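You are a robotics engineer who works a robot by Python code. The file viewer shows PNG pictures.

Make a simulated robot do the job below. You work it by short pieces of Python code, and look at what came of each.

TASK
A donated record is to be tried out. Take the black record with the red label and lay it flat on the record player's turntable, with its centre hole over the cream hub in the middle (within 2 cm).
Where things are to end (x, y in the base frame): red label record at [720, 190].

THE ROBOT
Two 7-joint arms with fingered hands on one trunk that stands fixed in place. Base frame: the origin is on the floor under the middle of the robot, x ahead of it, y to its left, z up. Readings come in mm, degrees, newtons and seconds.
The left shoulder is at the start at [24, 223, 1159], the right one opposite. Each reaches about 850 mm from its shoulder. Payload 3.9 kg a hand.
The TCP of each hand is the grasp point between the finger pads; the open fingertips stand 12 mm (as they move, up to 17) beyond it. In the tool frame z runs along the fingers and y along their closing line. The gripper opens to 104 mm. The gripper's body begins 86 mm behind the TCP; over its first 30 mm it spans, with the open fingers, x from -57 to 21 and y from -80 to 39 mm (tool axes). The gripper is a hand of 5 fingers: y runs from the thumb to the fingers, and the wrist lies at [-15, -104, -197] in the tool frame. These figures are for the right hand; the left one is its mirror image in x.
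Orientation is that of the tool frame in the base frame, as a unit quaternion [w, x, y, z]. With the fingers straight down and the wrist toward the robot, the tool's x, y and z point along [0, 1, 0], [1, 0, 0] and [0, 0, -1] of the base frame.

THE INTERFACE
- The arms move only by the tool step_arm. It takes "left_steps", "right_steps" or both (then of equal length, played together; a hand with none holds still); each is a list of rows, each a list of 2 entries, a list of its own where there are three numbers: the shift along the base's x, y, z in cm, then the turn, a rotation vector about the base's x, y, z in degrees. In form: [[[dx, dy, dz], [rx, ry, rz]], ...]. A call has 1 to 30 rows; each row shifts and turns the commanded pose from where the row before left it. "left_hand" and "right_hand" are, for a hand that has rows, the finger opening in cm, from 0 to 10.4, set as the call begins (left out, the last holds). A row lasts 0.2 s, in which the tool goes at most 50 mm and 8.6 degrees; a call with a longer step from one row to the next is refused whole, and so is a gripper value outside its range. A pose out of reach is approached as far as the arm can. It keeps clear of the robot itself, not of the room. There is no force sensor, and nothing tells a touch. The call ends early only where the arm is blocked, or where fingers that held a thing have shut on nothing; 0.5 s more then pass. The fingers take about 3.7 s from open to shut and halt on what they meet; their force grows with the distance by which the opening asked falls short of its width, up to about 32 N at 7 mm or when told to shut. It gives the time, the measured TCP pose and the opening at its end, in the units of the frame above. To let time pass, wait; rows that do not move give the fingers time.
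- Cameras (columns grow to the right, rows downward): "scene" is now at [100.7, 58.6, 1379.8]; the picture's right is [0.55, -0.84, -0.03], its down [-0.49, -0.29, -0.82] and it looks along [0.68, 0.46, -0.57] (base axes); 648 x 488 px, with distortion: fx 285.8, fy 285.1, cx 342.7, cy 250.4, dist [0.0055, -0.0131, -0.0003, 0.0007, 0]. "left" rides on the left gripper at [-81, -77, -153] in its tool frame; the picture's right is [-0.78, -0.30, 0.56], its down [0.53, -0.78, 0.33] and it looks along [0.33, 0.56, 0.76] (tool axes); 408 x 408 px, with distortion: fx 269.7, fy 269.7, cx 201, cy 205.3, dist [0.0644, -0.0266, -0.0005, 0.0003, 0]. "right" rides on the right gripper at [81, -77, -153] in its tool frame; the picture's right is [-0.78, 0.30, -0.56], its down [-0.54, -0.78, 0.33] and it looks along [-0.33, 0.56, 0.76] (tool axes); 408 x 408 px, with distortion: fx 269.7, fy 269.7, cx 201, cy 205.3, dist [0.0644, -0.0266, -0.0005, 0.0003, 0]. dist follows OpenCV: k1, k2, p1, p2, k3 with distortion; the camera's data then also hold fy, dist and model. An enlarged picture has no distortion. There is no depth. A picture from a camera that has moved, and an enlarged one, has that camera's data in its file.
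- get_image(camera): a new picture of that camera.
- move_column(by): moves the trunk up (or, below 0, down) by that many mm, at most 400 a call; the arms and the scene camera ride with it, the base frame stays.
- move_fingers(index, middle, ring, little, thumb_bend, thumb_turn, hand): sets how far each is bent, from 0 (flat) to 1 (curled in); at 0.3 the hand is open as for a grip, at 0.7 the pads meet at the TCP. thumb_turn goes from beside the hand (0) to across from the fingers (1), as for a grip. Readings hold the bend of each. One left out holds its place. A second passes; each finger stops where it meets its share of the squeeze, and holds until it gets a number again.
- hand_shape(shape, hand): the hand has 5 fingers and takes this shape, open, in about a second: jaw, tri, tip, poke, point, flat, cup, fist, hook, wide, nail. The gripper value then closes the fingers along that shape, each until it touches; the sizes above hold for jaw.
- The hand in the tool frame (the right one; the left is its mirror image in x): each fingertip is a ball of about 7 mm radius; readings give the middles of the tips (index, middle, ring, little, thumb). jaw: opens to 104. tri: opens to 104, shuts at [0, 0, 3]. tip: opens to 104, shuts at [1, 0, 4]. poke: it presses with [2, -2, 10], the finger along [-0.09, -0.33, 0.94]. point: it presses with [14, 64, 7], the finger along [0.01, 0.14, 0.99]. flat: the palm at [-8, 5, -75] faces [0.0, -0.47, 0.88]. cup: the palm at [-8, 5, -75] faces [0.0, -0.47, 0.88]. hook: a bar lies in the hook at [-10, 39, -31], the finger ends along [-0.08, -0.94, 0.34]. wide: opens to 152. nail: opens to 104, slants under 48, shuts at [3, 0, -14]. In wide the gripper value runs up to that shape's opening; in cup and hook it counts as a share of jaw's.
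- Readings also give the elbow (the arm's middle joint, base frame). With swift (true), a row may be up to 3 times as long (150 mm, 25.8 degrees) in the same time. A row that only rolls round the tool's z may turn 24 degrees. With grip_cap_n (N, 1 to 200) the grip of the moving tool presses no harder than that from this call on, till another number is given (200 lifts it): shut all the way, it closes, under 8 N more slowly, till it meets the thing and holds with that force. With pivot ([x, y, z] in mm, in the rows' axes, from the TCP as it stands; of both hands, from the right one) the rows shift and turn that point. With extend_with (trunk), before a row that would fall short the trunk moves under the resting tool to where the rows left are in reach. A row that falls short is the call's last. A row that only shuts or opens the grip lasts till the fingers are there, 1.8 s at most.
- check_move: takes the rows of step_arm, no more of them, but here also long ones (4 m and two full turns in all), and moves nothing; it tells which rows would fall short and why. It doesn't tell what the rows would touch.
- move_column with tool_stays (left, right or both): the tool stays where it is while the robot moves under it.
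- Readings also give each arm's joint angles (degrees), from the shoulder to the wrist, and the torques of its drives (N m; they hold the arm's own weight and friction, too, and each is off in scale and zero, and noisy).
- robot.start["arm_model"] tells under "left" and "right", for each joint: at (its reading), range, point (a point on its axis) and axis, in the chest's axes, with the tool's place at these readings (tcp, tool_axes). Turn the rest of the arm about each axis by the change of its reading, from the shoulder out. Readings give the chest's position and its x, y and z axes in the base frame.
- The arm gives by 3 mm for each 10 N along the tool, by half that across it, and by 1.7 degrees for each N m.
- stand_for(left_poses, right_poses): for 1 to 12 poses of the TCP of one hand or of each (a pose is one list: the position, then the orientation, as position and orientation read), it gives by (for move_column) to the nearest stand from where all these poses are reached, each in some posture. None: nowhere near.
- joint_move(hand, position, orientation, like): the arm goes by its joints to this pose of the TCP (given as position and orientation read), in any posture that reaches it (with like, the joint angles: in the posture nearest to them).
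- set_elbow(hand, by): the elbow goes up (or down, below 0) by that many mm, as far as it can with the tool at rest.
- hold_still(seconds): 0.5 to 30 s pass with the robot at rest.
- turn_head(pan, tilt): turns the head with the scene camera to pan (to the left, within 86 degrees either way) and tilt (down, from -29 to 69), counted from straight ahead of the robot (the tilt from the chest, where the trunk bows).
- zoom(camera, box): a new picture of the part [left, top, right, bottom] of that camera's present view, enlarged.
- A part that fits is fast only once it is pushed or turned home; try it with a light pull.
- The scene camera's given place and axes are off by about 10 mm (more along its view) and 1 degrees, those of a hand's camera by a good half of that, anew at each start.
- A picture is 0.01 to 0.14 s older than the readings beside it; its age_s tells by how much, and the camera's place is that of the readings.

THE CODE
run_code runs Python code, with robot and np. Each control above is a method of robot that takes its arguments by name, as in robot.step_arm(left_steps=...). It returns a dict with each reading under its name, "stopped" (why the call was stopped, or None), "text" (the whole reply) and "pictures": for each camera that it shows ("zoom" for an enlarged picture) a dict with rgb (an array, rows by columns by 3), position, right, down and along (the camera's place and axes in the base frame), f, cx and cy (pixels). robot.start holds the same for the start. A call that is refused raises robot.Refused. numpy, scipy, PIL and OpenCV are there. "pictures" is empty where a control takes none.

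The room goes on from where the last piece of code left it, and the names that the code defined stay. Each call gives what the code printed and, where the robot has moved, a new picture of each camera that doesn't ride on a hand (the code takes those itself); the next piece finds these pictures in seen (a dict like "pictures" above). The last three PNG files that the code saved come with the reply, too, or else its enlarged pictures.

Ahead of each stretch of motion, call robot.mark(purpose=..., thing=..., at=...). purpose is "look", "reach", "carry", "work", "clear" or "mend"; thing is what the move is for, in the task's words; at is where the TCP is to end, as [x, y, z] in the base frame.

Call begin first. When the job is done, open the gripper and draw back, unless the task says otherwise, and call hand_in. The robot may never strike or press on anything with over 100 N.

Request:
begin()

```text
The code runs in /workdir/runs/start0.
time: 0.0
left_position: [350.5, 452.3, 1291.0]
left_orientation: [0.0, 0.707, 0.707, -0.001]
left_opening: 103.7
left_shape: jaw
left_bend: [0.3, 0.3, 0.3, 0.3, 0.3, 0.97]
left_fingertips: [[-5.2, 57.6, 2.6], [11.2, 59.0, 4.2], [27.6, 60.4, 0.7], [42.8, 57.0, -18.7], [-0.1, -59.3, 2.1]]
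left_joint angles: [14.3, 114.3, 28.8, 92.3, 111.8, -90.2, 13.5]
left_joint torques: [4.58, 12.84, 4.5, -2.5, -0.24, 0.83, -0.03]
left_elbow: [10.4, 519.5, 1305.6]
right_position: [367.3, 28.2, 1289.3]
right_orientation: [0.0, 0.707, 0.707, 0.001]
right_opening: 104.0
right_shape: jaw
right_bend: [0.3, 0.3, 0.3, 0.3, 0.3, 0.97]
right_fingertips: [[6.1, 58.2, 3.1], [-11.3, 58.7, 4.5], [-27.7, 58.8, 0.3], [-42.6, 57.1, -19.0], [-0.4, -58.7, 1.7]]
right_joint angles: [147.0, 13.9, -90.4, 91.9, -73.2, 93.1, -101.6]
right_joint torques: [10.26, 2.5, 4.37, -4.25, -0.74, -0.23, 0.01]
right_elbow: [214.8, -283.2, 1419.8]
trunk travel left (down, up): [-276.0, 116.0]
chest position: [-15.9, 2.5, 1161.8]
chest axes: [[0.9988, -0.0001, -0.0496], [0.0, 1.0, -0.002], [0.0496, 0.002, 0.9988]]
head pan, tilt: [33.1, 32.4]
at 0 s; pictures: scene
```

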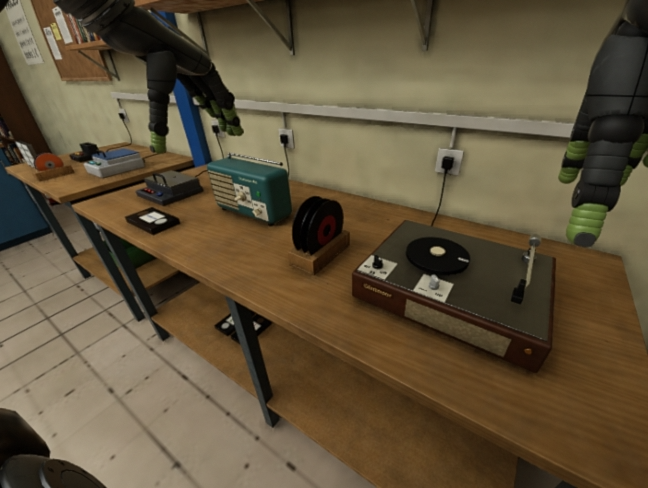

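```python
import json
from PIL import Image
print({k:v for k,v in robot.start.items() if k not in ('pictures','text')})
p=robot.start['pictures']['scene']; print({k:v for k,v in p.items() if k!='rgb'})
z1=robot.zoom(camera='scene',box=[270,180,370,280])['pictures']['zoom']
z2=robot.zoom(camera='scene',box=[340,190,570,390])['pictures']['zoom']
z3=robot.zoom(camera='scene',box=[390,210,490,310])['pictures']['zoom']
for z in (z1,z2,z3): print({k:v for k,v in z.items() if k!='rgb'}, z['rgb'].shape)
```

```text
{'stopped': None, 'time': 0.0, 'left_position': [350.5, 452.3, 1291.0], 'left_orientation': [0.0, 0.707, 0.707, -0.001], 'left_opening': 103.7, 'left_shape': 'jaw', 'left_bend': [0.3, 0.3, 0.3, 0.3, 0.3, 0.97], 'left_fingertips': [[-5.2, 57.6, 2.6], [11.2, 59.0, 4.2], [27.6, 60.4, 0.7], [42.8, 57.0, -18.7], [-0.1, -59.3, 2.1]], 'left_joint angles': [14.3, 114.3, 28.8, 92.3, 111.8, -90.2, 13.5], 'left_joint torques': [4.58, 12.84, 4.5, -2.5, -0.24, 0.83, -0.03], 'left_elbow': [10.4, 519.5, 1305.6], 'right_position': [367.3, 28.2, 1289.3], 'right_orientation': [0.0, 0.707, 0.707, 0.001], 'right_opening': 104.0, 'right_shape': 'jaw', 'right_bend': [0.3, 0.3, 0.3, 0.3, 0.3, 0.97], 'right_fingertips': [[6.1, 58.2, 3.1], [-11.3, 58.7, 4.5], [-27.7, 58.8, 0.3], [-42.6, 57.1, -19.0], [-0.4, -58.7, 1.7]], 'right_joint angles': [147.0, 13.9, -90.4, 91.9, -73.2, 93.1, -101.6], 'right_joint torques': [10.26, 2.5, 4.37, -4.25, -0.74, -0.23, 0.01], 'right_elbow': [214.8, -283.2, 1419.8], 'trunk travel left (down, up)': [-276.0, 116.0], 'chest position': [-15.9, 2.5, 1161.8], 'chest axes': [[0.9988, -0.0001, -0.0496], [0.0, 1.0, -0.002], [0.0496, 0.002, 0.9988]], 'head pan, tilt': [33.1, 32.4], 'arm_model': {'left': {'at': [14.32, 114.28, 28.8, 92.27, 111.76, -90.22, 13.53], 'range':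 [[-66.0, 170.0], [-23.0, 147.0], [-147.0, 147.0], [2.0, 144.0], [-164.0, 164.0], [-115.0, 115.0], [-172.0, 172.0]], 'point': [[40.2, 151.2, 0.9], [40.2, 220.7, 1.1], [30.2, 310.2, 40.4], [21.7, 515.1, 145.0], [92.2, 510.3, 214.0], [245.2, 462.0, 342.6], [280.5, 462.1, 300.4]], 'axis': [[0.0001, -1.0, -0.002], [0.969, -0.0004, 0.2471], [0.1017, -0.9107, -0.4003], [0.6642, 0.3617, -0.6542], [-0.7441, 0.2353, -0.6253], [-0.1791, -0.9719, -0.1526], [-0.6408, -0.0025, 0.7677]], 'slides': [False, False, False, False, False, False, False], 'tcp': [359.4, 447.6, 150.8], 'tool_axes': [[-0.0006, 1.0, 0.0028], [0.9988, 0.0005, 0.0497], [0.0497, 0.0028, -0.9988]]}, 'right': {'at': [146.98, 13.92, -90.36, 91.89, -73.23, 93.12, -101.57], 'range': [[-66.0, 170.0], [-23.0, 147.0], [-147.0, 147.0], [2.0, 144.0], [-164.0, 164.0], [-115.0, 115.0], [-172.0, 172.0]], 'point': [[40.2, -155.9, 0.3], [40.2, -225.4, 0.2], [92.2, -249.2, 80.1], [216.3, -285.3, 270.6], [238.4, -194.9, 303.8], [262.8, 6.1, 339.4], [298.1, 6.3, 297.2]], 'axis': [[0.0001, -1.0, -0.002], [0.8384, 0.0012, -0.545], [0.5291, -0.2422, 0.8133], [-0.8376, 0.0049, 0.5463], [0.1187, 0.9777, 0.1733], [-0.7522, 0.2024, -0.627], [0.6407, 0.0025, -0.7678]], 'slides': [False, False, False, False, False, False, False], 'tcp': [376.9, 21.8, 147.6], 'tool_axes': [[-0.0002, 1.0, 0.0032], [0.9988, 0.0, 0.0496], [0.0496, 0.0032, -0.9988]]}}}
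{'position': array([ 100.7,   58.6, 1379.8]), 'right': array([ 0.5456, -0.8377, -0.0254]), 'down': array([-0.4907, -0.2947, -0.82  ]), 'along': array([ 0.6794,  0.4598, -0.5718]), 'f': 285.8, 'cx': 342.7, 'cy': 250.4, 'fy': 285.1, 'dist': array([ 0.0055, -0.0131, -0.0003,  0.0007,  0.    ]), 'model': 'radial', 'age_s': 0.03}
{'position': array([ 100.7,   58.6, 1379.8]), 'right': array([ 0.5456, -0.8377, -0.0254]), 'down': array([-0.4907, -0.2947, -0.82  ]), 'along': array([ 0.6794,  0.4598, -0.5718]), 'f': 1390.8, 'cx': 434.5, 'cy': 343.2, 'age_s': 0.03} (488, 648, 3)
{'position': array([ 100.7,   58.6, 1379.8]), 'right': array([ 0.5456, -0.8377, -0.0254]), 'down': array([-0.4907, -0.2947, -0.82  ]), 'along': array([ 0.6794,  0.4598, -0.5718]), 'f': 692.5, 'cx': 50.7, 'cy': 146.7, 'age_s': 0.03} (488, 648, 3)
{'position': array([ 100.7,   58.6, 1379.8]), 'right': array([ 0.5456, -0.8377, -0.0254]), 'down': array([-0.4907, -0.2947, -0.82  ]), 'along': array([ 0.6794,  0.4598, -0.5718]), 'f': 1390.8, 'cx': -149.1, 'cy': 196.7, 'age_s': 0.03} (488, 648, 3)
at 0 s; pictures: 002_zoom.png, 003_zoom.png, 004_zoom.png
```

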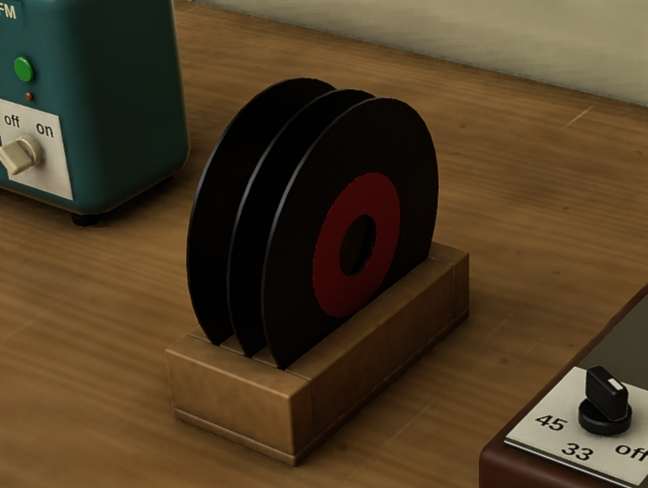

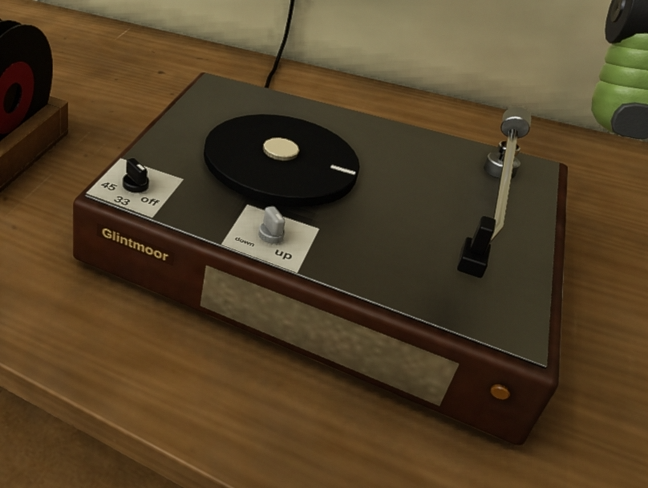

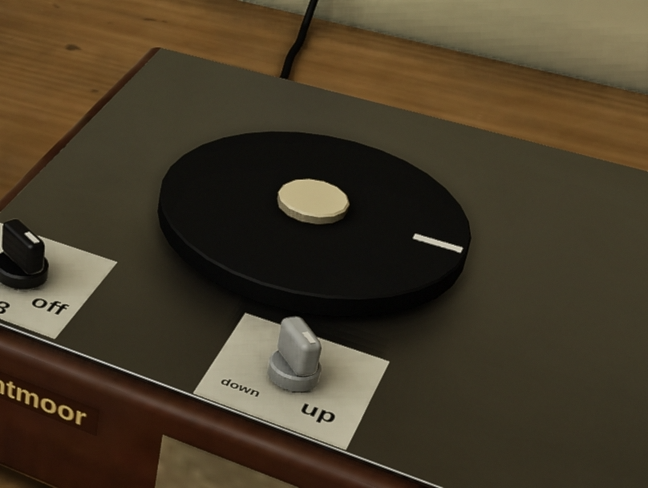

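```python
L0=robot.get_image(camera='left')['pictures']['left']
R0=robot.get_image(camera='right')['pictures']['right']
S0=robot.get_image(camera='scene')['pictures']['scene']
for z in (L0,R0): print({k:v for k,v in z.items() if k!='rgb'}, z['rgb'].shape)
Image.fromarray(L0['rgb']).resize((816,816),Image.LANCZOS).save('L0.png')
Image.fromarray(R0['rgb']).resize((816,816),Image.LANCZOS).save('R0.png')
Image.fromarray(S0['rgb']).resize((1296,976),Image.LANCZOS).save('S0.png')
```

```text
{'position': array([ 273.1,  369.6, 1445. ]), 'right': array([-0.2949, -0.7767, -0.5564]), 'down': array([-0.7771,  0.5338, -0.3334]), 'along': array([ 0.5561,  0.334 , -0.7611]), 'f': 269.7, 'cx': 201.0, 'cy': 205.3, 'fy': 269.7, 'dist': array([ 0.0644, -0.0266, -0.0005,  0.0003,  0.    ]), 'model': 'radial', 'age_s': 0.027} (408, 408, 3)
{'position': array([ 292.2,  106.9, 1442.1]), 'right': array([ 0.2944, -0.7761,  0.5576]), 'down': array([-0.7771, -0.534 , -0.333 ]), 'along': array([ 0.5562, -0.3353, -0.7603]), 'f': 269.7, 'cx': 201.0, 'cy': 205.3, 'fy': 269.7, 'dist': array([ 0.0644, -0.0266, -0.0005,  0.0003,  0.    ]), 'model': 'radial', 'age_s': 0.037} (408, 408, 3)
at 0 s; pictures: L0.png, R0.png, S0.png
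```

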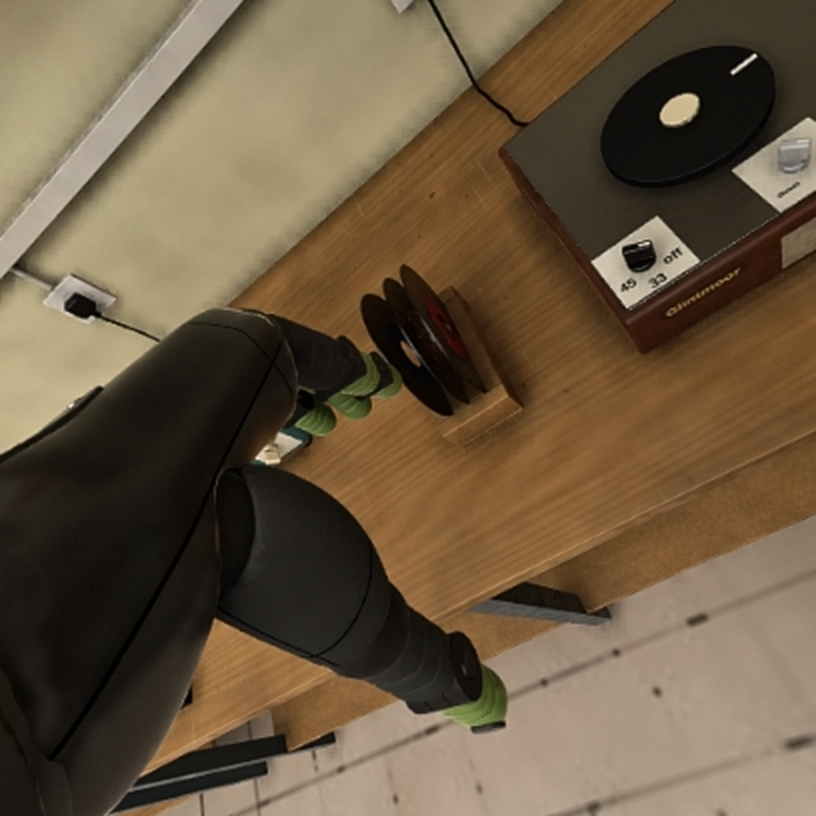

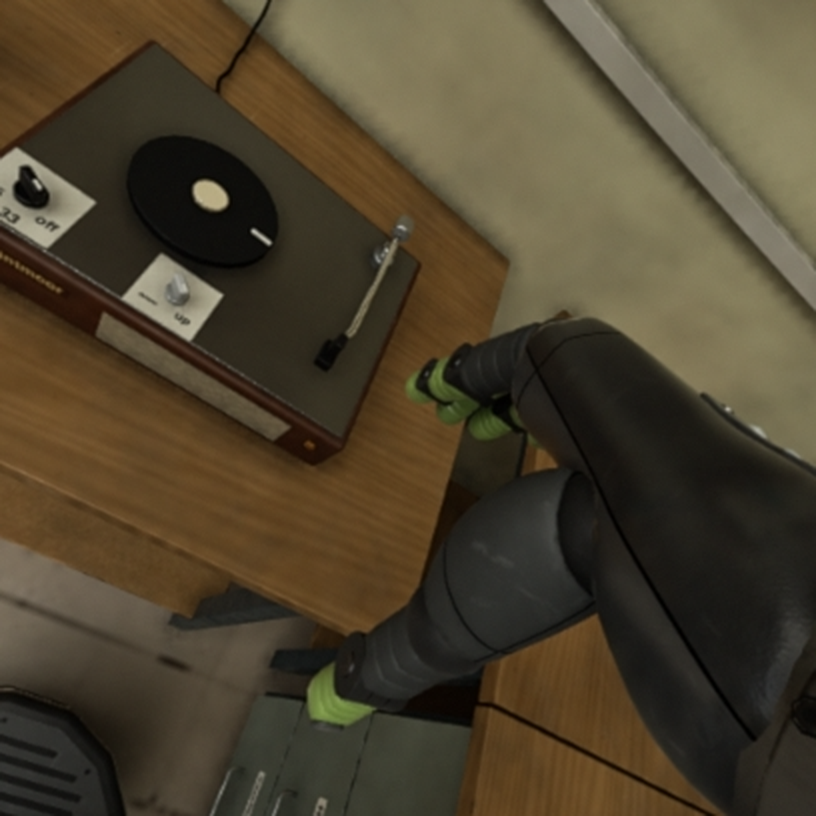

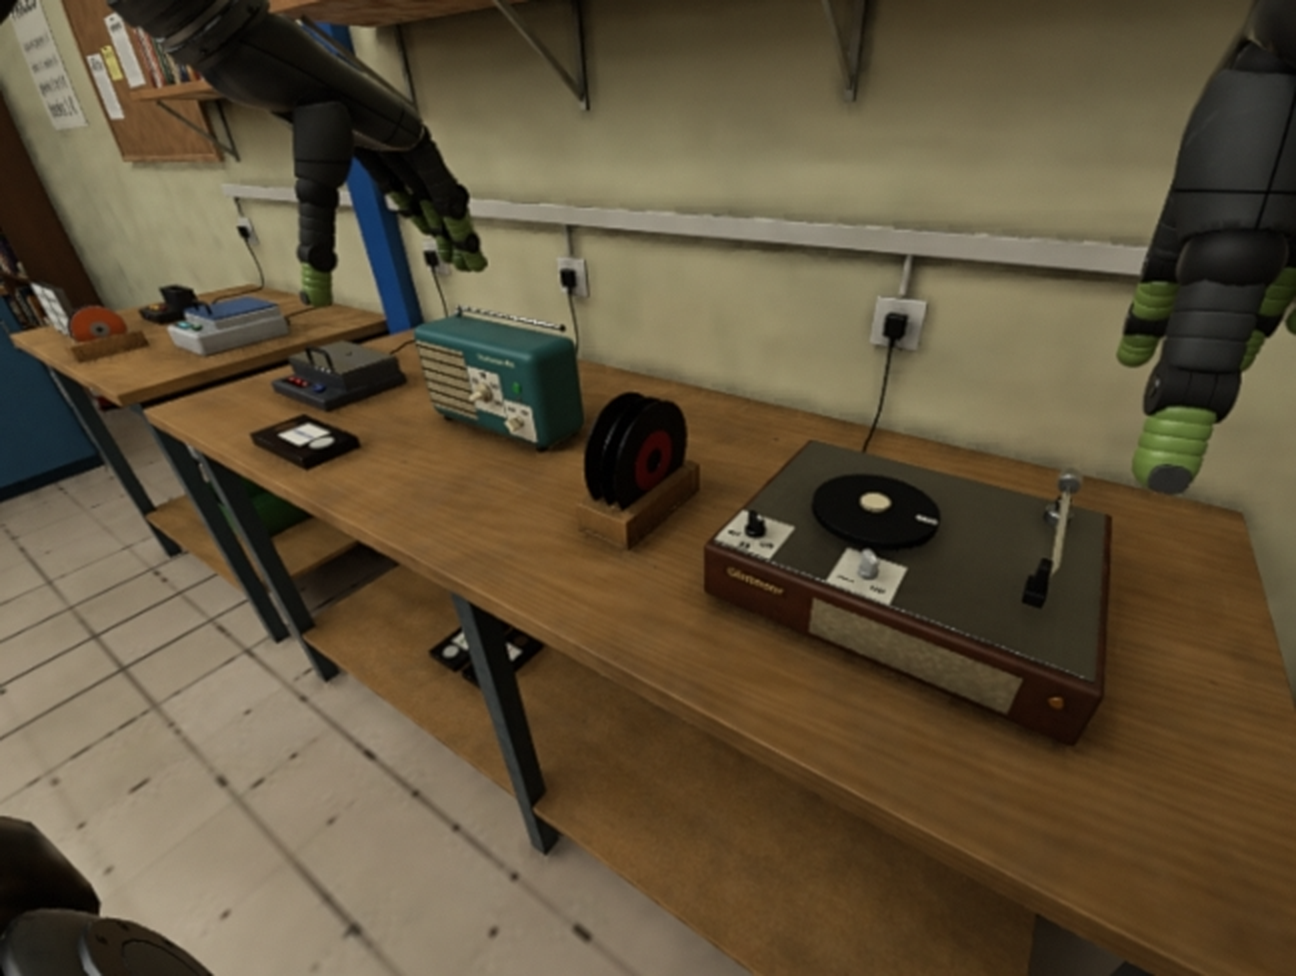

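```python
zl1=robot.zoom(camera='left',box=[165,120,275,230])['pictures']['zoom']
zl2=robot.zoom(camera='left',box=[240,10,408,178])['pictures']['zoom']
zr2=robot.zoom(camera='right',box=[0,15,225,240])['pictures']['zoom']
for n,z in (('zl1',zl1),('zl2',zl2),('zr2',zr2)):
    print({k:v for k,v in z.items() if k!='rgb'}, z['rgb'].shape)
    a=(255*(z['rgb']/255.)**0.7).astype(np.uint8)
    Image.fromarray(a).resize((z['rgb'].shape[1]*2,z['rgb'].shape[0]*2),Image.LANCZOS).save(n+'.png')
```

```text
{'position': array([ 273.1,  369.6, 1445. ]), 'right': array([-0.2949, -0.7767, -0.5564]), 'down': array([-0.7771,  0.5338, -0.3334]), 'along': array([ 0.5561,  0.334 , -0.7611]), 'f': 1004.0, 'cx': 133.8, 'cy': 315.7, 'age_s': 0.027} (408, 408, 3)
{'position': array([ 273.1,  369.6, 1445. ]), 'right': array([-0.2949, -0.7767, -0.5564]), 'down': array([-0.7771,  0.5338, -0.3334]), 'along': array([ 0.5561,  0.334 , -0.7611]), 'f': 672.4, 'cx': -94.1, 'cy': 473.9, 'age_s': 0.027} (408, 408, 3)
{'position': array([ 292.2,  106.9, 1442.1]), 'right': array([ 0.2944, -0.7761,  0.5576]), 'down': array([-0.7771, -0.534 , -0.333 ]), 'along': array([ 0.5562, -0.3353, -0.7603]), 'f': 499.8, 'cx': 363.2, 'cy': 343.6, 'age_s': 0.037} (408, 408, 3)
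at 0 s; pictures: zl1.png, zl2.png, zr2.png
```

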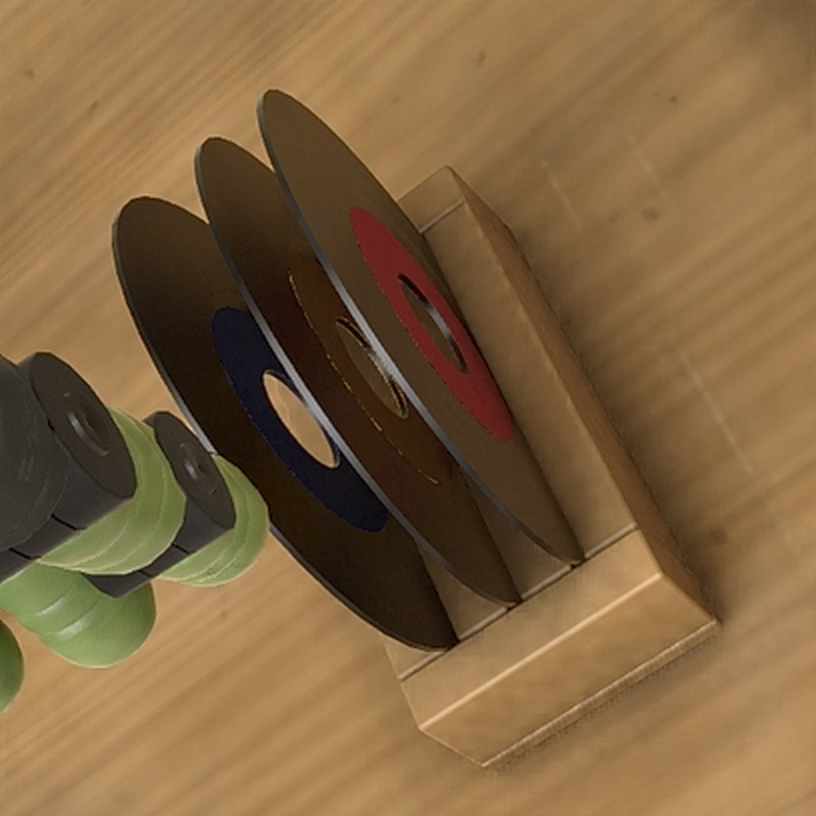

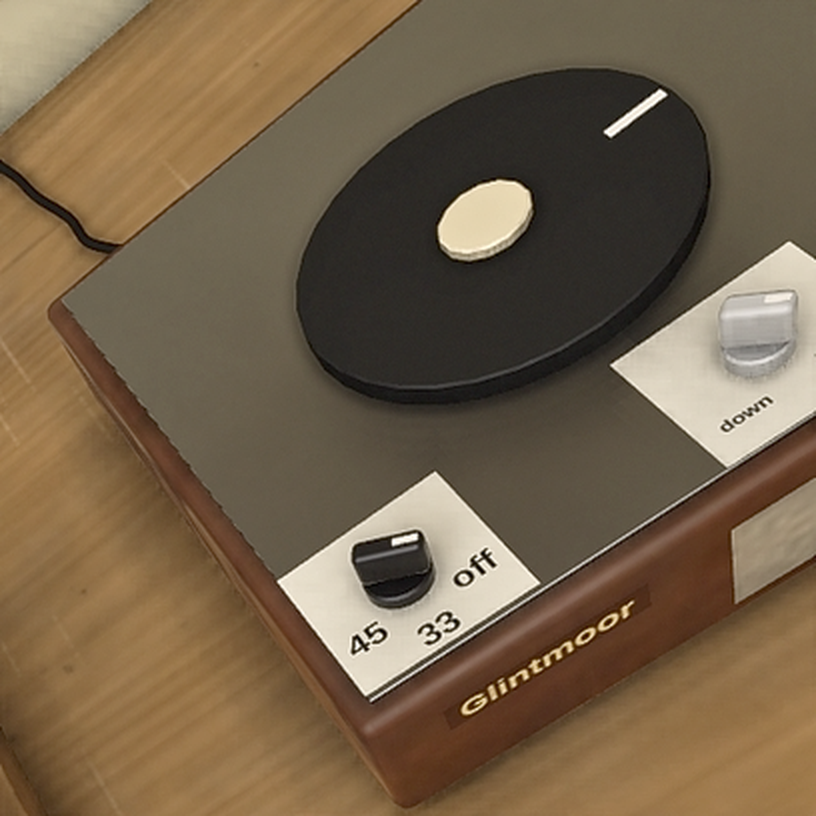

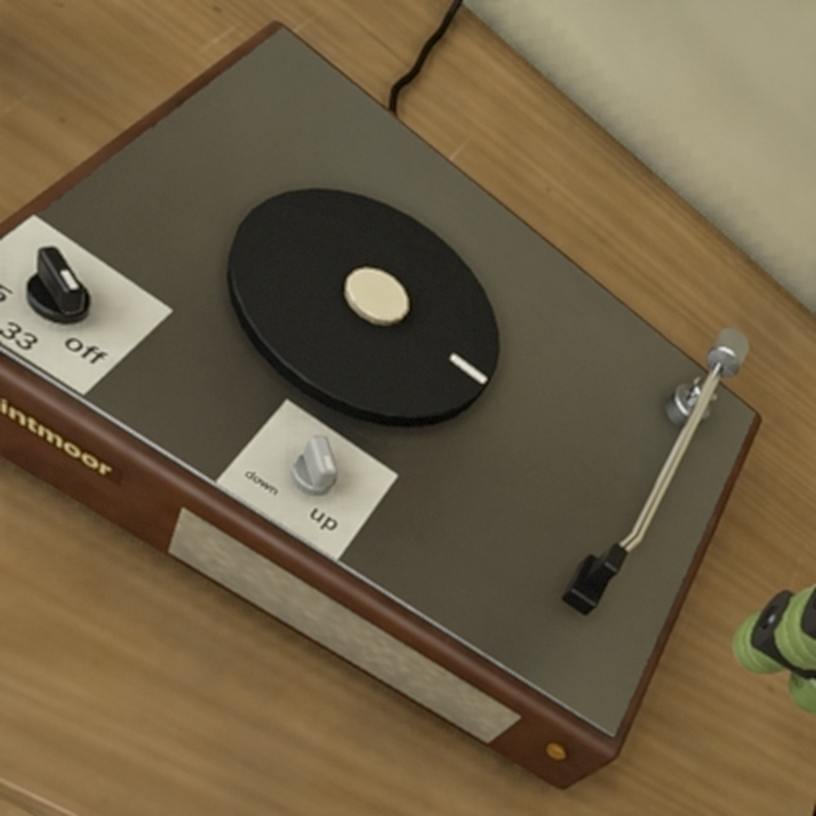

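```python
from scipy.optimize import least_squares
from scipy.spatial.transform import Rotation as Rot
import cv2
def camR(p):
    M=np.array([p['right'],p['down'],p['along']],float)
    u,s,vt=np.linalg.svd(M); return u@vt
corr={'s':np.zeros(6),'l':np.zeros(6),'r':np.zeros(6)}  # in camera's own axes
def pose(p,c):
    R=camR(p); return Rot.from_rotvec(np.radians(c[3:])).as_matrix()@R, np.array(p['position'])+R.T@c[:3]
def proj(p,X,c):
    R,t=pose(p,c); q=(np.atleast_2d(X)-t)@R.T
    x=q[:,0]/q[:,2]; y=q[:,1]/q[:,2]
    if 'dist' in p:
        k1,k2,p1,p2,k3=p['dist']; r2=x*x+y*y; d=1+k1*r2+k2*r2*r2
        x,y=x*d+2*p1*x*y+p2*(r2+2*x*x), y*d+p1*(r2+2*y*y)+2*p2*x*y
    return np.c_[p['f']*x+p['cx'],p.get('fy',p['f'])*y+p['cy']]
def ray(p,uv,c):
    R,t=pose(p,c); uv=np.atleast_2d(np.array(uv,float))
    if 'dist' in p:
        K=np.array([[p['f'],0,p['cx']],[0,p['fy'],p['cy']],[0,0,1]])
        xy=cv2.undistortPoints(uv.reshape(-1,1,2),K,np.array(p['dist'])).reshape(-1,2)
    else: xy=(uv-[p['cx'],p['cy']])/p['f']
    d=np.c_[xy,np.ones(len(xy))]@R; return t,d/np.linalg.norm(d,axis=1)[:,None]
def onplane(p,uv,c,P,n):
    t,d=ray(p,uv,c); return t+d*(((np.array(P)-t)@n)/(d@n))[:,None]
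V={'zl1':(zl1,'l',2),'zl2':(zl2,'l',2),'zr2':(zr2,'r',2),'z1':(z1,'s',1),'z2':(z2,'s',1),'z3':(z3,'s',1)}
obs={
'hub':{'zl2':(485,217),'zr2':(377,294),'z3':(313,197)},
'mi':{'zl2':(607,134),'zr2':(452,358),'z3':(414.5,236.5)},
'mo':{'zl2':(664,93),'zr2':(485,380),'z3':(462,249)},
'sfr':{'zl2':(435,472),'zr2':(172,311),'z3':(117,262)},
'snr':{'zl2':(540,583),'zr2':(87,393),'z3':(55,337)},
'sfl':{'zl2':(278,580),'zr2':(34,215),'z1':(575,367)},
'snl':{'zl2':(369,697),'z1':(505,438)},
'cfl':{'zl2':(611,366),'zr2':(287,400),'z3':(246,313)},
'cfr':{'zl2':(790,241),'zr2':(397,477),'z3':(389,361)},
'cnl':{'zl2':(726,466),'zr2':(217,481),'z3':(194,392)},
'cnr':{'zr2':(338,559),'z3':(346,449)},
'tfl':{'zl2':(63,300),'zr2':(285,27),'z3':(161,49)},
'tnr':{'zr2':(612,737),'z2':(546,365)},
'rnrt':{'zl1':(660,572),'z1':(292,394)},
'rnlt':{'zl1':(421,727),'z1':(166,349)},
'rnrb':{'zl1':(720,626),'z1':(295,466)},
'rfrt':{'zl1':(447,165),'z1':(469,252)},
'rnlb':{'zl1':(485,768),'z1':(175,417)},
'hole':{'zl1':(433,322),'z1':(358,244)},
'knob1':{'zl2':(404,539),'zr2':(69,279),'z3':(32,237)},
'knob2':{'zl2':(778,297),'zr2':(329,462),'z3':(308,336)},
'cw':{'zr2':(724,362),'z2':(515,127)},
}
names=list(obs)
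def tri(o,cs):
    A=np.zeros((3,3));b=np.zeros(3)
    for v,uv in o.items():
        p,k,s=V[v]; t,d=ray(p,(np.array(uv)+.5)/s-.5,cs[k]); M=np.eye(3)-np.outer(d[0],d[0]); A+=M;b+=M@t
    return np.linalg.solve(A,b)
X0=np.array([tri(obs[n],corr) for n in names])
def res(x):
    cs={'s':x[:6],'l':x[6:12],'r':x[12:18]}; X=x[18:].reshape(-1,3); r=[]
    for i,n in enumerate(names):
        for v,uv in obs[n].items():
            p,k,s=V[v]; r+=list((proj(p,X[i],cs[k])[0]-((np.array(uv)+.5)/s-.5))*s/1.2)
    r+=list(x[:3]/[6,6,10])+list(x[3:6]/.6)
    for j in (6,12): r+=list(x[j:j+3]/[3.5,3.5,5])+list(x[j+3:j+6]/.35)
    zs=np.array([X[names.index(n),2] for n in ['sfr','snr','sfl','snl','cfl','cfr','cnl','cnr','tfl','tnr']]); r+=list((zs-zs.mean())/.7)
    return np.array(r)
sol=least_squares(res,np.r_[np.zeros(18),X0.ravel()])
print(sol.cost, sol.x[:18].reshape(3,6).round(2))
corr={'s':sol.x[:6],'l':sol.x[6:12],'r':sol.x[12:18]}
PT=dict(zip(names,sol.x[18:].reshape(-1,3)))
for n,x0 in zip(names,X0): print(n,PT[n].round(1),x0.round(1))
```

```text
18.910892913579975 [[ 2.200e+00  4.580e+00  1.411e+01 -1.540e+00 -4.800e-01  2.900e-01]
 [-1.400e-01 -5.000e-01 -1.000e-02  4.200e-01 -1.000e-01  2.000e-02]
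 [ 4.200e-01  5.000e-02 -4.890e+00  1.300e-01 -2.000e-01  2.000e-02]]
hub [714.7 187.4 984.4] [721.  186.8 972.8]
mi [716.5 137.2 977.8] [723.  135.4 965.9]
mo [716.  115.4 978.5] [722.9 113.2 966.6]
sfr [639.5 257.1 964.5] [645.1 258.1 951.7]
snr [570.8 256.8 964.6] [575.3 257.9 951.8]
sfl [639.6 326.4 964.8] [645.  329.1 952. ]
snl [568.7 326.1 964.8] [571.1 327.8 951.5]
cfl [633.4 190.1 964.6] [639.2 189.5 951.8]
cfr [633.2 124.3 964.8] [638.9 122.1 952. ]
cnl [568.9 190.1 964.6] [573.7 189.5 951.5]
cnr [568.5 124.3 964.5] [594.6 126.7 920.5]
tfl [863.7 325.8 964.4] [873.3 328.2 950.7]
tnr [566.8 -50.5 964.7] [591.4 -63.7 923.6]
rnrt [583.5 470.8 926.9] [587.5 477.1 909.9]
rnlt [582.5 560.2 926.9] [586.5 569.9 908.7]
rnrb [583.9 471.9 877.1] [588.  478.9 856.8]
rfrt [769.6 470.7 926.3] [778.1 476.4 908.3]
rnlb [586.4 564.  874.9] [590.9 574.8 853.1]
hole [675.9 488.3 972.2] [680.9 494.3 957.5]
knob1 [601.5 286.1 991.7] [605.9 287.7 980.3]
knob2 [596.7 153.3 992. ] [601.6 151.9 980.5]
cw [ 836.4   -2.1 1004.2] [892.4 -11.2 957.1]
at 0 s; pictures: none, as the robot has not moved
```

```python
def show(z,n,s=2,g=0.6):
    a=(255*(z['rgb']/255.)**g).astype(np.uint8)
    im=Image.fromarray(a).resize((int(a.shape[1]*s),int(a.shape[0]*s)),Image.LANCZOS)
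    if n: im.save(n+'.png')
    return np.array(im)
z4=robot.zoom(camera='scene',box=[270,192,378,274])['pictures']['zoom']; show(z4,'z4',2,0.5)
zl3=robot.zoom(camera='left',box=[175,128,259,212])['pictures']['zoom']; show(zl3,'zl3',3,0.7)
z5=robot.zoom(camera='scene',box=[120,30,270,160])['pictures']['zoom']; show(z5,'z5',2,0.5)
```

```text
at 0 s; pictures: z4.png, zl3.png, z5.png
```

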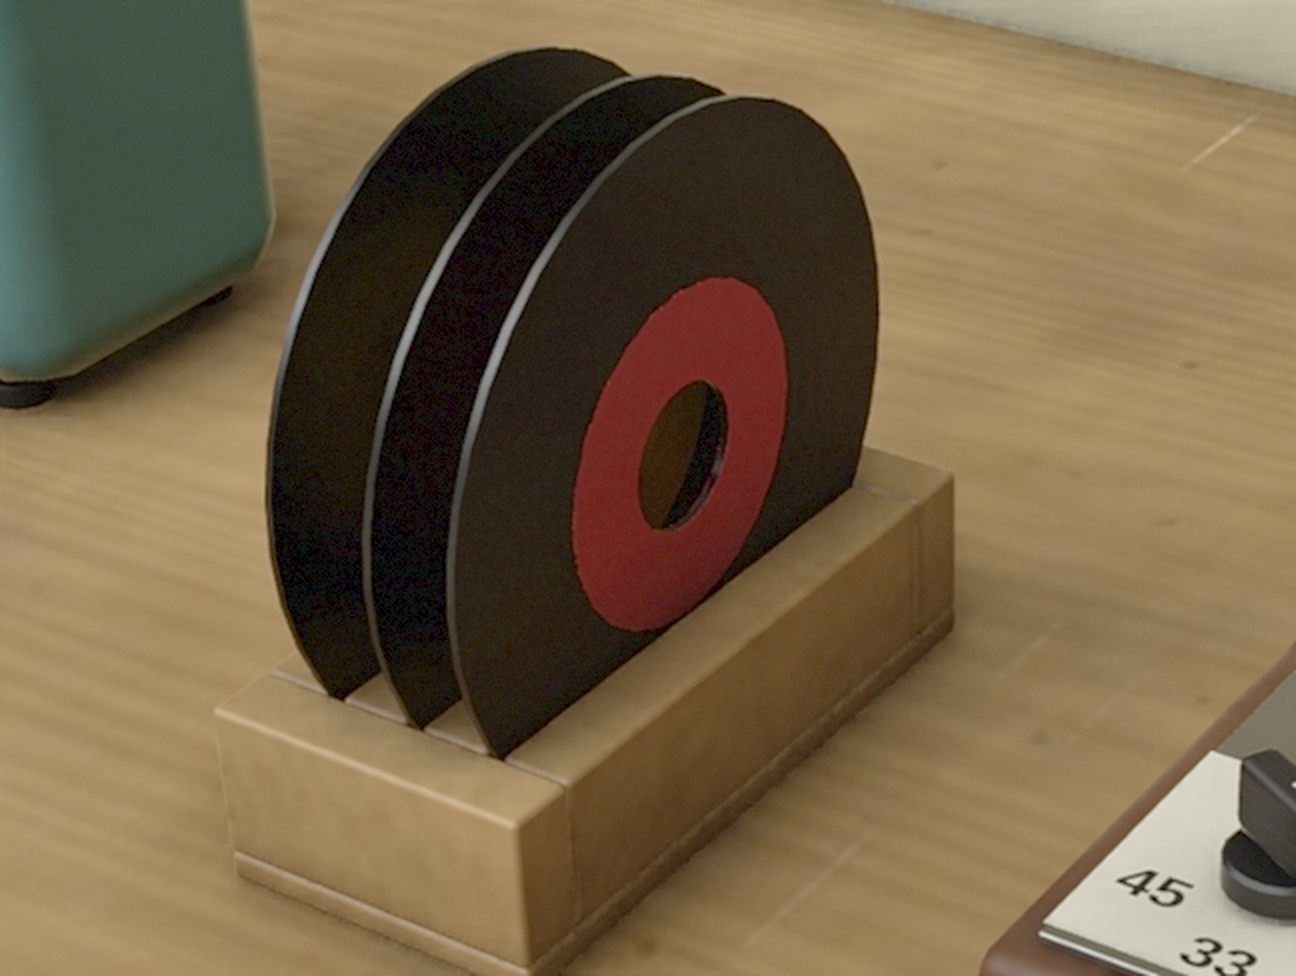

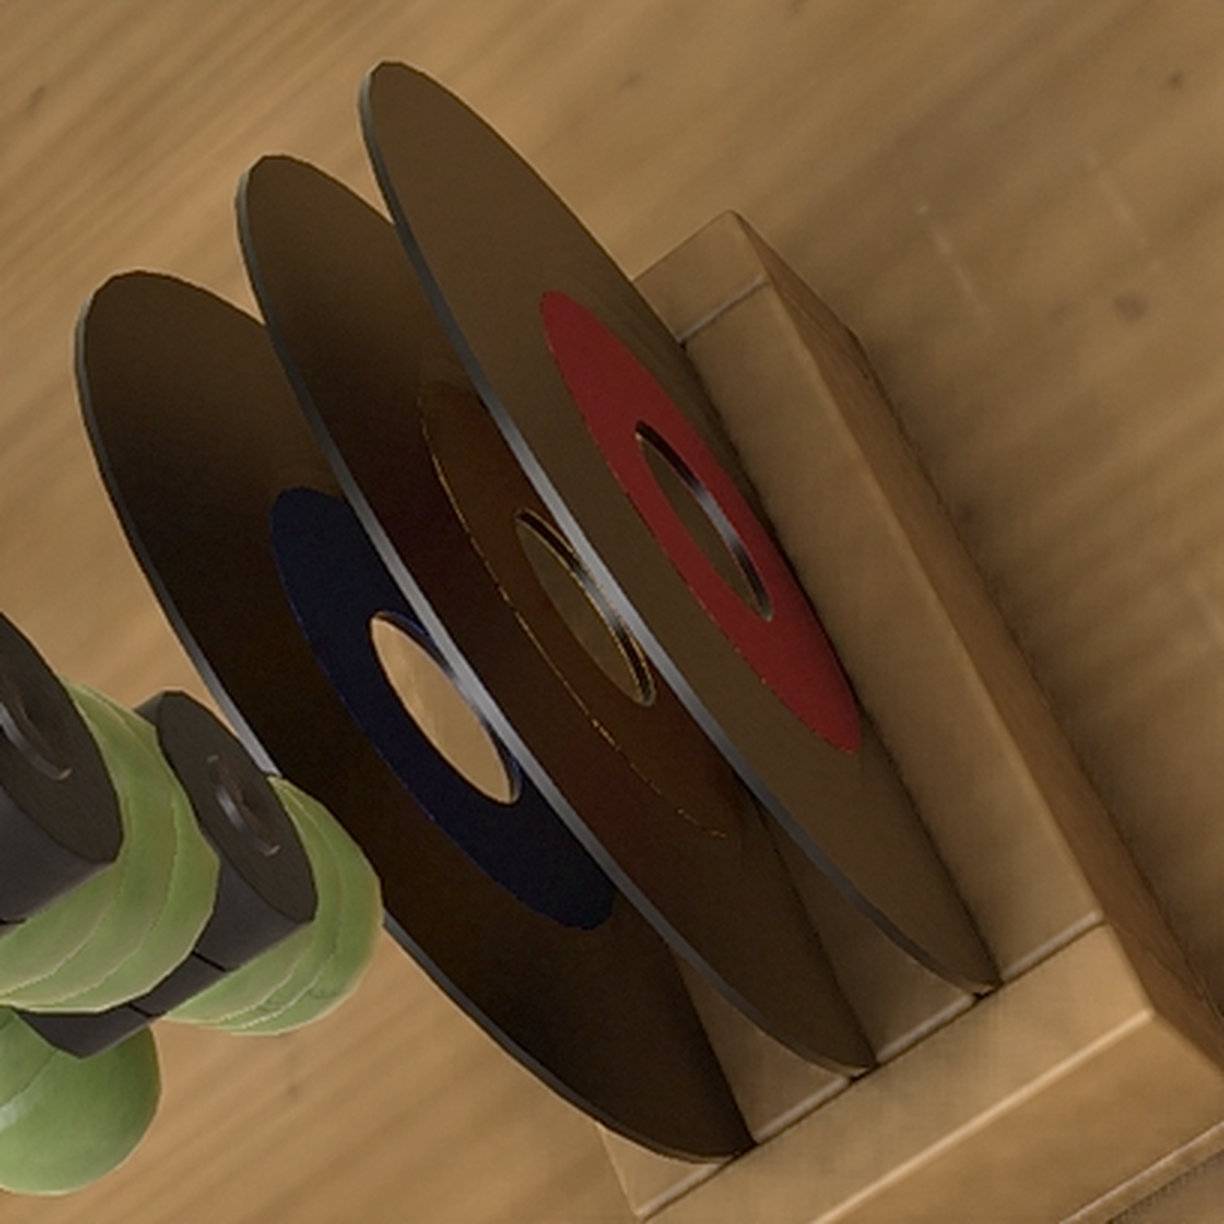

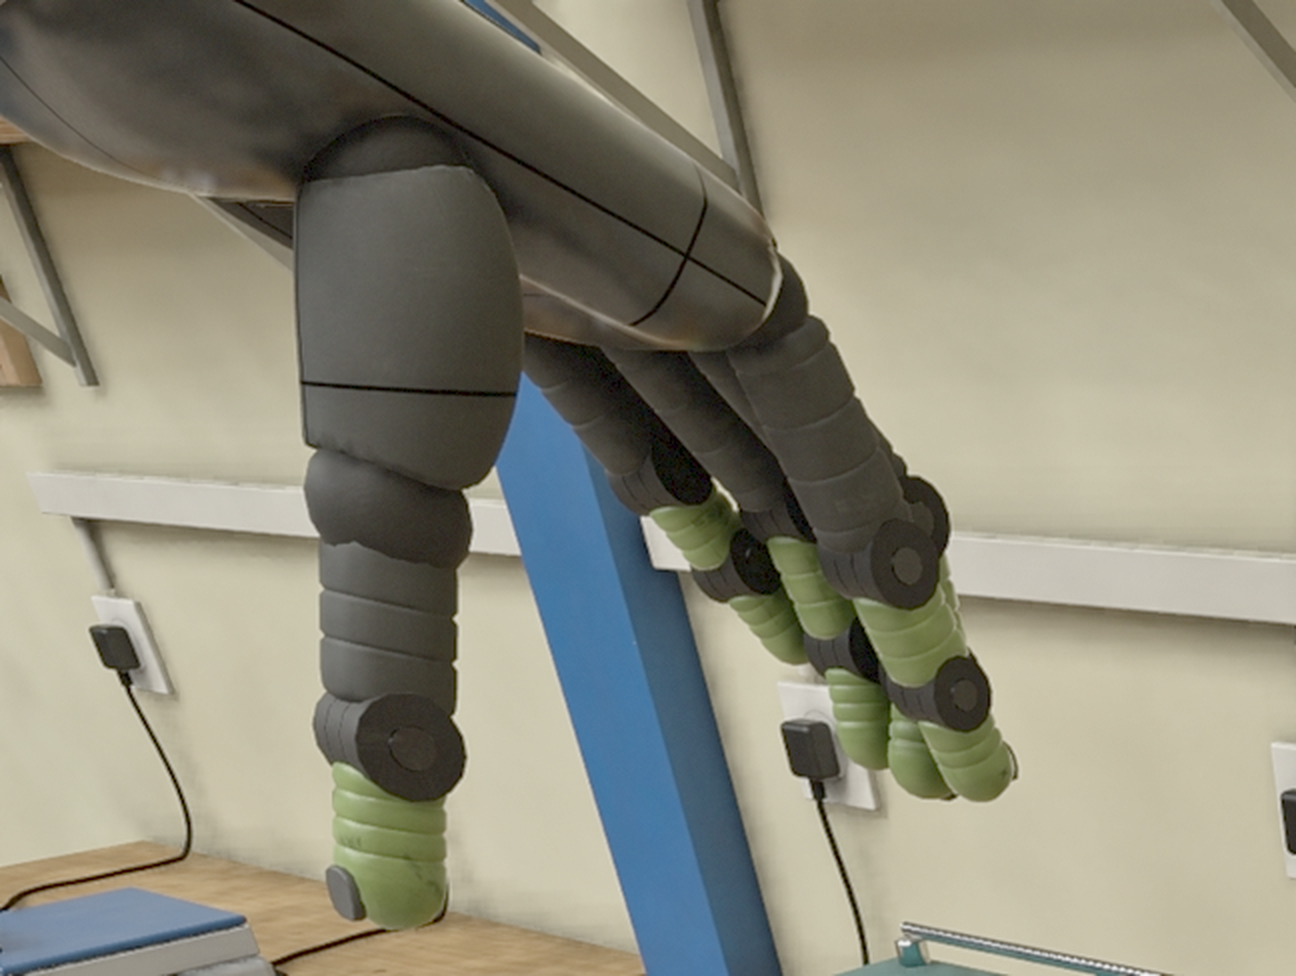

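```python
V['z4']=(z4,'s',2);V['zl3']=(zl3,'l',3);V['z5']=(z5,'s',2)
def px(v,uv): return (np.array(uv,float)+.5)/V[v][2]-.5
def circ(C,n,r,N=720):
    n=np.array(n,float);n/=np.linalg.norm(n); a=np.cross(n,[1,0,0.01]);a/=np.linalg.norm(a);b=np.cross(n,a)
    t=np.linspace(0,2*np.pi,N+1); return np.array(C)+r*(np.outer(np.cos(t),a)+np.outer(np.sin(t),b))
def dcurve(P,Q):
    A=Q[:-1];D=Q[1:]-A; w=P[:,None]-A[None]; t=np.clip((w*D).sum(2)/(D*D).sum(1),0,1); e=w-t[...,None]*D
    d=np.linalg.norm(e,axis=2); i=d.argmin(1); k=np.arange(len(P))
    return d[k,i]*np.sign(D[i,0]*e[k,i,1]-D[i,1]*e[k,i,0])
rim={'z4':[(503,752),(470,690),(455,600),(466,490),(497,385),(545,275),(620,165),(690,113),(760,97),(820,130),(860,195),(878,300),(872,400),(856,480)],
     'zl3':[(385,63),(372,100),(385,170),(440,295),(520,440),(630,605),(760,780),(880,912),(960,975),(997,985),(975,910),(425,72),(500,130),(570,205),(632,280)]}
lab={'z4':[(725,278),(770,305),(787,380),(770,490),(715,585),(640,631),(590,600),(572,520),(590,420),(650,320)],'zl3':[(550,292),(542,315),(570,390),(650,535),(750,670),(820,738),(855,750),(855,715),(800,595),(700,430),(610,325)]}
hol={'z4':[(700,380),(727,420),(718,480),(668,530),(639,480),(655,420)],'zl3':[(640,421),(770,619),(690,545),(720,500)]}
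def rr(x):
    C=x[:3];n=[x[3],1,x[4]];r=[]
    for dd,R_ in ((rim,x[5]),(lab,x[6]),(hol,x[7])):
        for v,p in dd.items(): r+=list(dcurve(px(v,p),proj(V[v][0],circ(C,n,R_),corr[V[v][1]])))
    return np.array(r)
s=least_squares(rr,[677,489,972,0,0,87,45,19]);print('red',s.x.round(3),np.std(s.fun)); red=s.x
rim2={'z4':[(420,725),(385,650),(371,560),(383,450),(415,340),(465,228),(540,135),(620,83),(680,77)],'zl3':[(270,156),(246,200),(265,285),(320,415),(400,565),(500,715),(620,865),(740,1000),(820,1060),(872,1062),(310,162),(370,202)]}
def rr2(x):
    return np.concatenate([dcurve(px(v,p),proj(V[v][0],circ(x[:3],[x[3],1,x[4]],red[5]),corr[V[v][1]])) for v,p in rim2.items()])
s=least_squares(rr2,[677,513,972,0,0]);print('mid',s.x.round(3),np.std(s.fun)); mid=s.x
back={'zl3':[(360,100),(372,170),(427,300),(503,445),(612,612),(745,788),(868,920)],'z4':[(446,600),(456,487),(486,380),(535,268)]}
s=least_squares(lambda x:np.concatenate([dcurve(px(v,p),proj(V[v][0],circ(red[:3]+[0,x[0],0],[red[3],1,red[4]],red[5]),corr[V[v][1]])) for v,p in back.items()]),[3]);print('thick',s.x,np.std(s.fun))
plat={'zl2':[(297,290),(320,215),(400,130),(500,80),(590,69),(670,90),(709,160),(680,245),(590,330),(480,378),(390,386),(320,355)],'zr2':[(229,265),(250,210),(320,188),(400,208),(470,265),(499,340),(475,398),(410,419),(320,392),(255,335)],'z3':[(159,200),(190,152),(280,131),(380,152),(450,195),(470,240),(440,283),(360,299),(260,284),(185,245)]}
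s=least_squares(lambda x:np.concatenate([dcurve(px(v,p),proj(V[v][0],circ(x[:3],[0,0,1],x[3]),corr[V[v][1]])) for v,p in plat.items()]),[715,187,978,75]);print('platter',s.x,np.std(s.fun))
hubp={'zl2':[(437,232),(460,195),(505,179),(533,200),(510,238),(465,254)],'zr2':[(345,285),(368,266),(400,280),(409,305),(387,322),(357,310)],'z3':[(277,195),(305,179),(338,186),(349,202),(322,216),(290,210)]}
s=least_squares(lambda x:np.concatenate([dcurve(px(v,p),proj(V[v][0],circ(x[:3],[0,0,1],x[3]),corr[V[v][1]])) for v,p in hubp.items()]),[715,187,984,18]);print('hub',s.x,np.std(s.fun))
def Rzy(z,y):
    z=np.array(z,float);z/=np.linalg.norm(z);y=np.array(y,float);y-=z*(y@z);y/=np.linalg.norm(y);return Rot.from_matrix(np.c_[np.cross(y,z),y,z])
def Q(R): q=R.as_quat(); return [float(q[3]),*map(float,q[:3])]
def RQ(q): return Rot.from_quat([*q[1:],q[0]])
def dirv(h,p): h,p=np.radians([h,p]); return np.array([np.cos(h)*np.cos(p),np.sin(h)*np.cos(p),-np.sin(p)])
for p in (20,30,45,60,90):
    z=dirv(0,p); P=red[:3]-80*z
    print('pick',p,robot.stand_for(left_poses=[[*map(float,P),*Q(Rzy(z,[0,1,0]))]])['text'])
for h in (-25,-60,-75,-90):
  for p in (10,28):
    z=dirv(h,p); P=np.array([717,188,1000 if p==10 else 980])-82*dirv(h,0)
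    print('place',h,p,robot.stand_for(left_poses=[[*map(float,P),*Q(Rzy(z,[0,0,-1]))]])['text'])
```

```text
red [6.76988e+02 4.89169e+02 9.70715e+02 7.00000e-03 3.00000e-02 8.59680e+01
 4.37940e+01 1.87560e+01] 1.366415309291134
mid [6.76417e+02 5.12902e+02 9.71686e+02 6.00000e-03 3.00000e-02] 0.8981382445546774
thick [2.42284306] 0.6628154787364476
platter [716.84910165 187.2830919  976.39890424  74.66872874] 1.0735869112050878
hub [715.39676504 187.45388135 983.96446022  17.46313478] 0.5975443650427121
pick 20 by: 0.0
pick 30 by: 0.0
pick 45 by: 0.0
pick 60 by: -100.0
pick 90 by: None
place -25 10 by: 0.0
place -25 28 by: 0.0
place -60 10 by: -200.0
place -60 28 by: -200.0
place -75 10 by: None
place -75 28 by: None
place -90 10 by: None
place -90 28 by: None
at 0 s; pictures: scene
```

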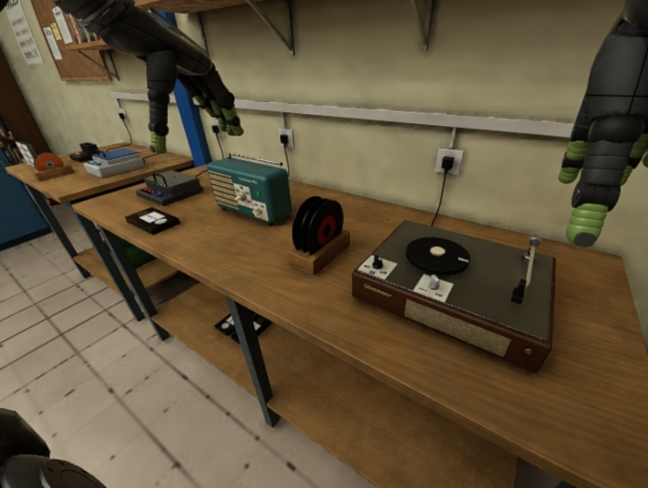

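```python
st=robot.start
def cur(): return np.array(st['left_position'],float), RQ(st['left_orientation'])
def rows_of(poses,start=None):
    P,R=start or cur(); out=[]
    for P2,R2 in poses:
        out.append([[float(v) for v in (np.array(P2)-P)/10],[float(v) for v in (R2*R.inv()).as_rotvec(degrees=True)]]); P,R=np.array(P2,float),R2
    return out
for pp in (35,45):
    Rg=Rzy(dirv(0,pp),[0,1,0]); C=np.array([682,491,964.]); G=C-83.5*dirv(0,pp)
    Rp=Rzy(dirv(-21,28),[0,0,-1]); Rp2=Rzy(dirv(-21,58),[0,0,-1]); Pp=np.array([722,187,980.])-83*dirv(-21,0)
    r=robot.check_move(left_steps=rows_of([(G-45*dirv(0,pp),Rg),(G,Rg),(G+[0,0,80],Rg),(Pp+[0,0,100],Rp),(Pp,Rp),(Pp,Rp2),(Pp-40*dirv(-21,20),Rp2)]))
    print(pp,r['text'])
P,R=cur()
for n,uv,xt in (('PIP',(905,565),-17),('DIP',(963,692),-14),('tip',(978,768),-5),('MCP',(775,295),-14),('thIP',(410,748),-9),('thtip',(390,875),0),('thMCP',(388,505),0)):
    X=onplane(z5,px('z5',uv),corr['s'],P+R.apply([xt,0,0]),R.apply([1,0,0]))[0]; print(n,R.inv().apply(X-P).round(1))
```

```text
35 left hand would fall short: row 4, 5, 6, 7 (row 4: joint 1, 7 at its end (1 is at the shoulder); short by 145.0 mm and 42.0 degrees; another posture of the arm reaches the last pose; with extend_with the robot looks for a place from which the rows are in reach)
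left fingertips at the last pose, as now bent (base frame): [[567.0, 252.0, 962.0], [561.0, 236.0, 960.0], [552.0, 221.0, 963.0], [540.0, 210.0, 981.0], [657.0, 211.0, 1024.0]]
45 left hand would fall short: row 4, 5, 6, 7 (row 4: joint 2, 7 at its end (1 is at the shoulder); short by 100.0 mm and 29.0 degrees; another posture of the arm reaches the last pose; with extend_with the robot looks for a place from which the rows are in reach)
left fingertips at the last pose, as now bent (base frame): [[567.0, 252.0, 962.0], [561.0, 236.0, 960.0], [552.0, 221.0, 963.0], [540.0, 210.0, 981.0], [657.0, 211.0, 1024.0]]
PIP [-17.   44.  -31.7]
DIP [-14.   53.6  -8. ]
tip [-5.  60.6  8.2]
MCP [-14.   31.2 -74.9]
thIP [ -9.  -53.1 -14.2]
thtip [ -0.  -58.9   5.7]
thMCP [ -0.  -39.2 -47.8]
at 0 s; pictures: scene
```

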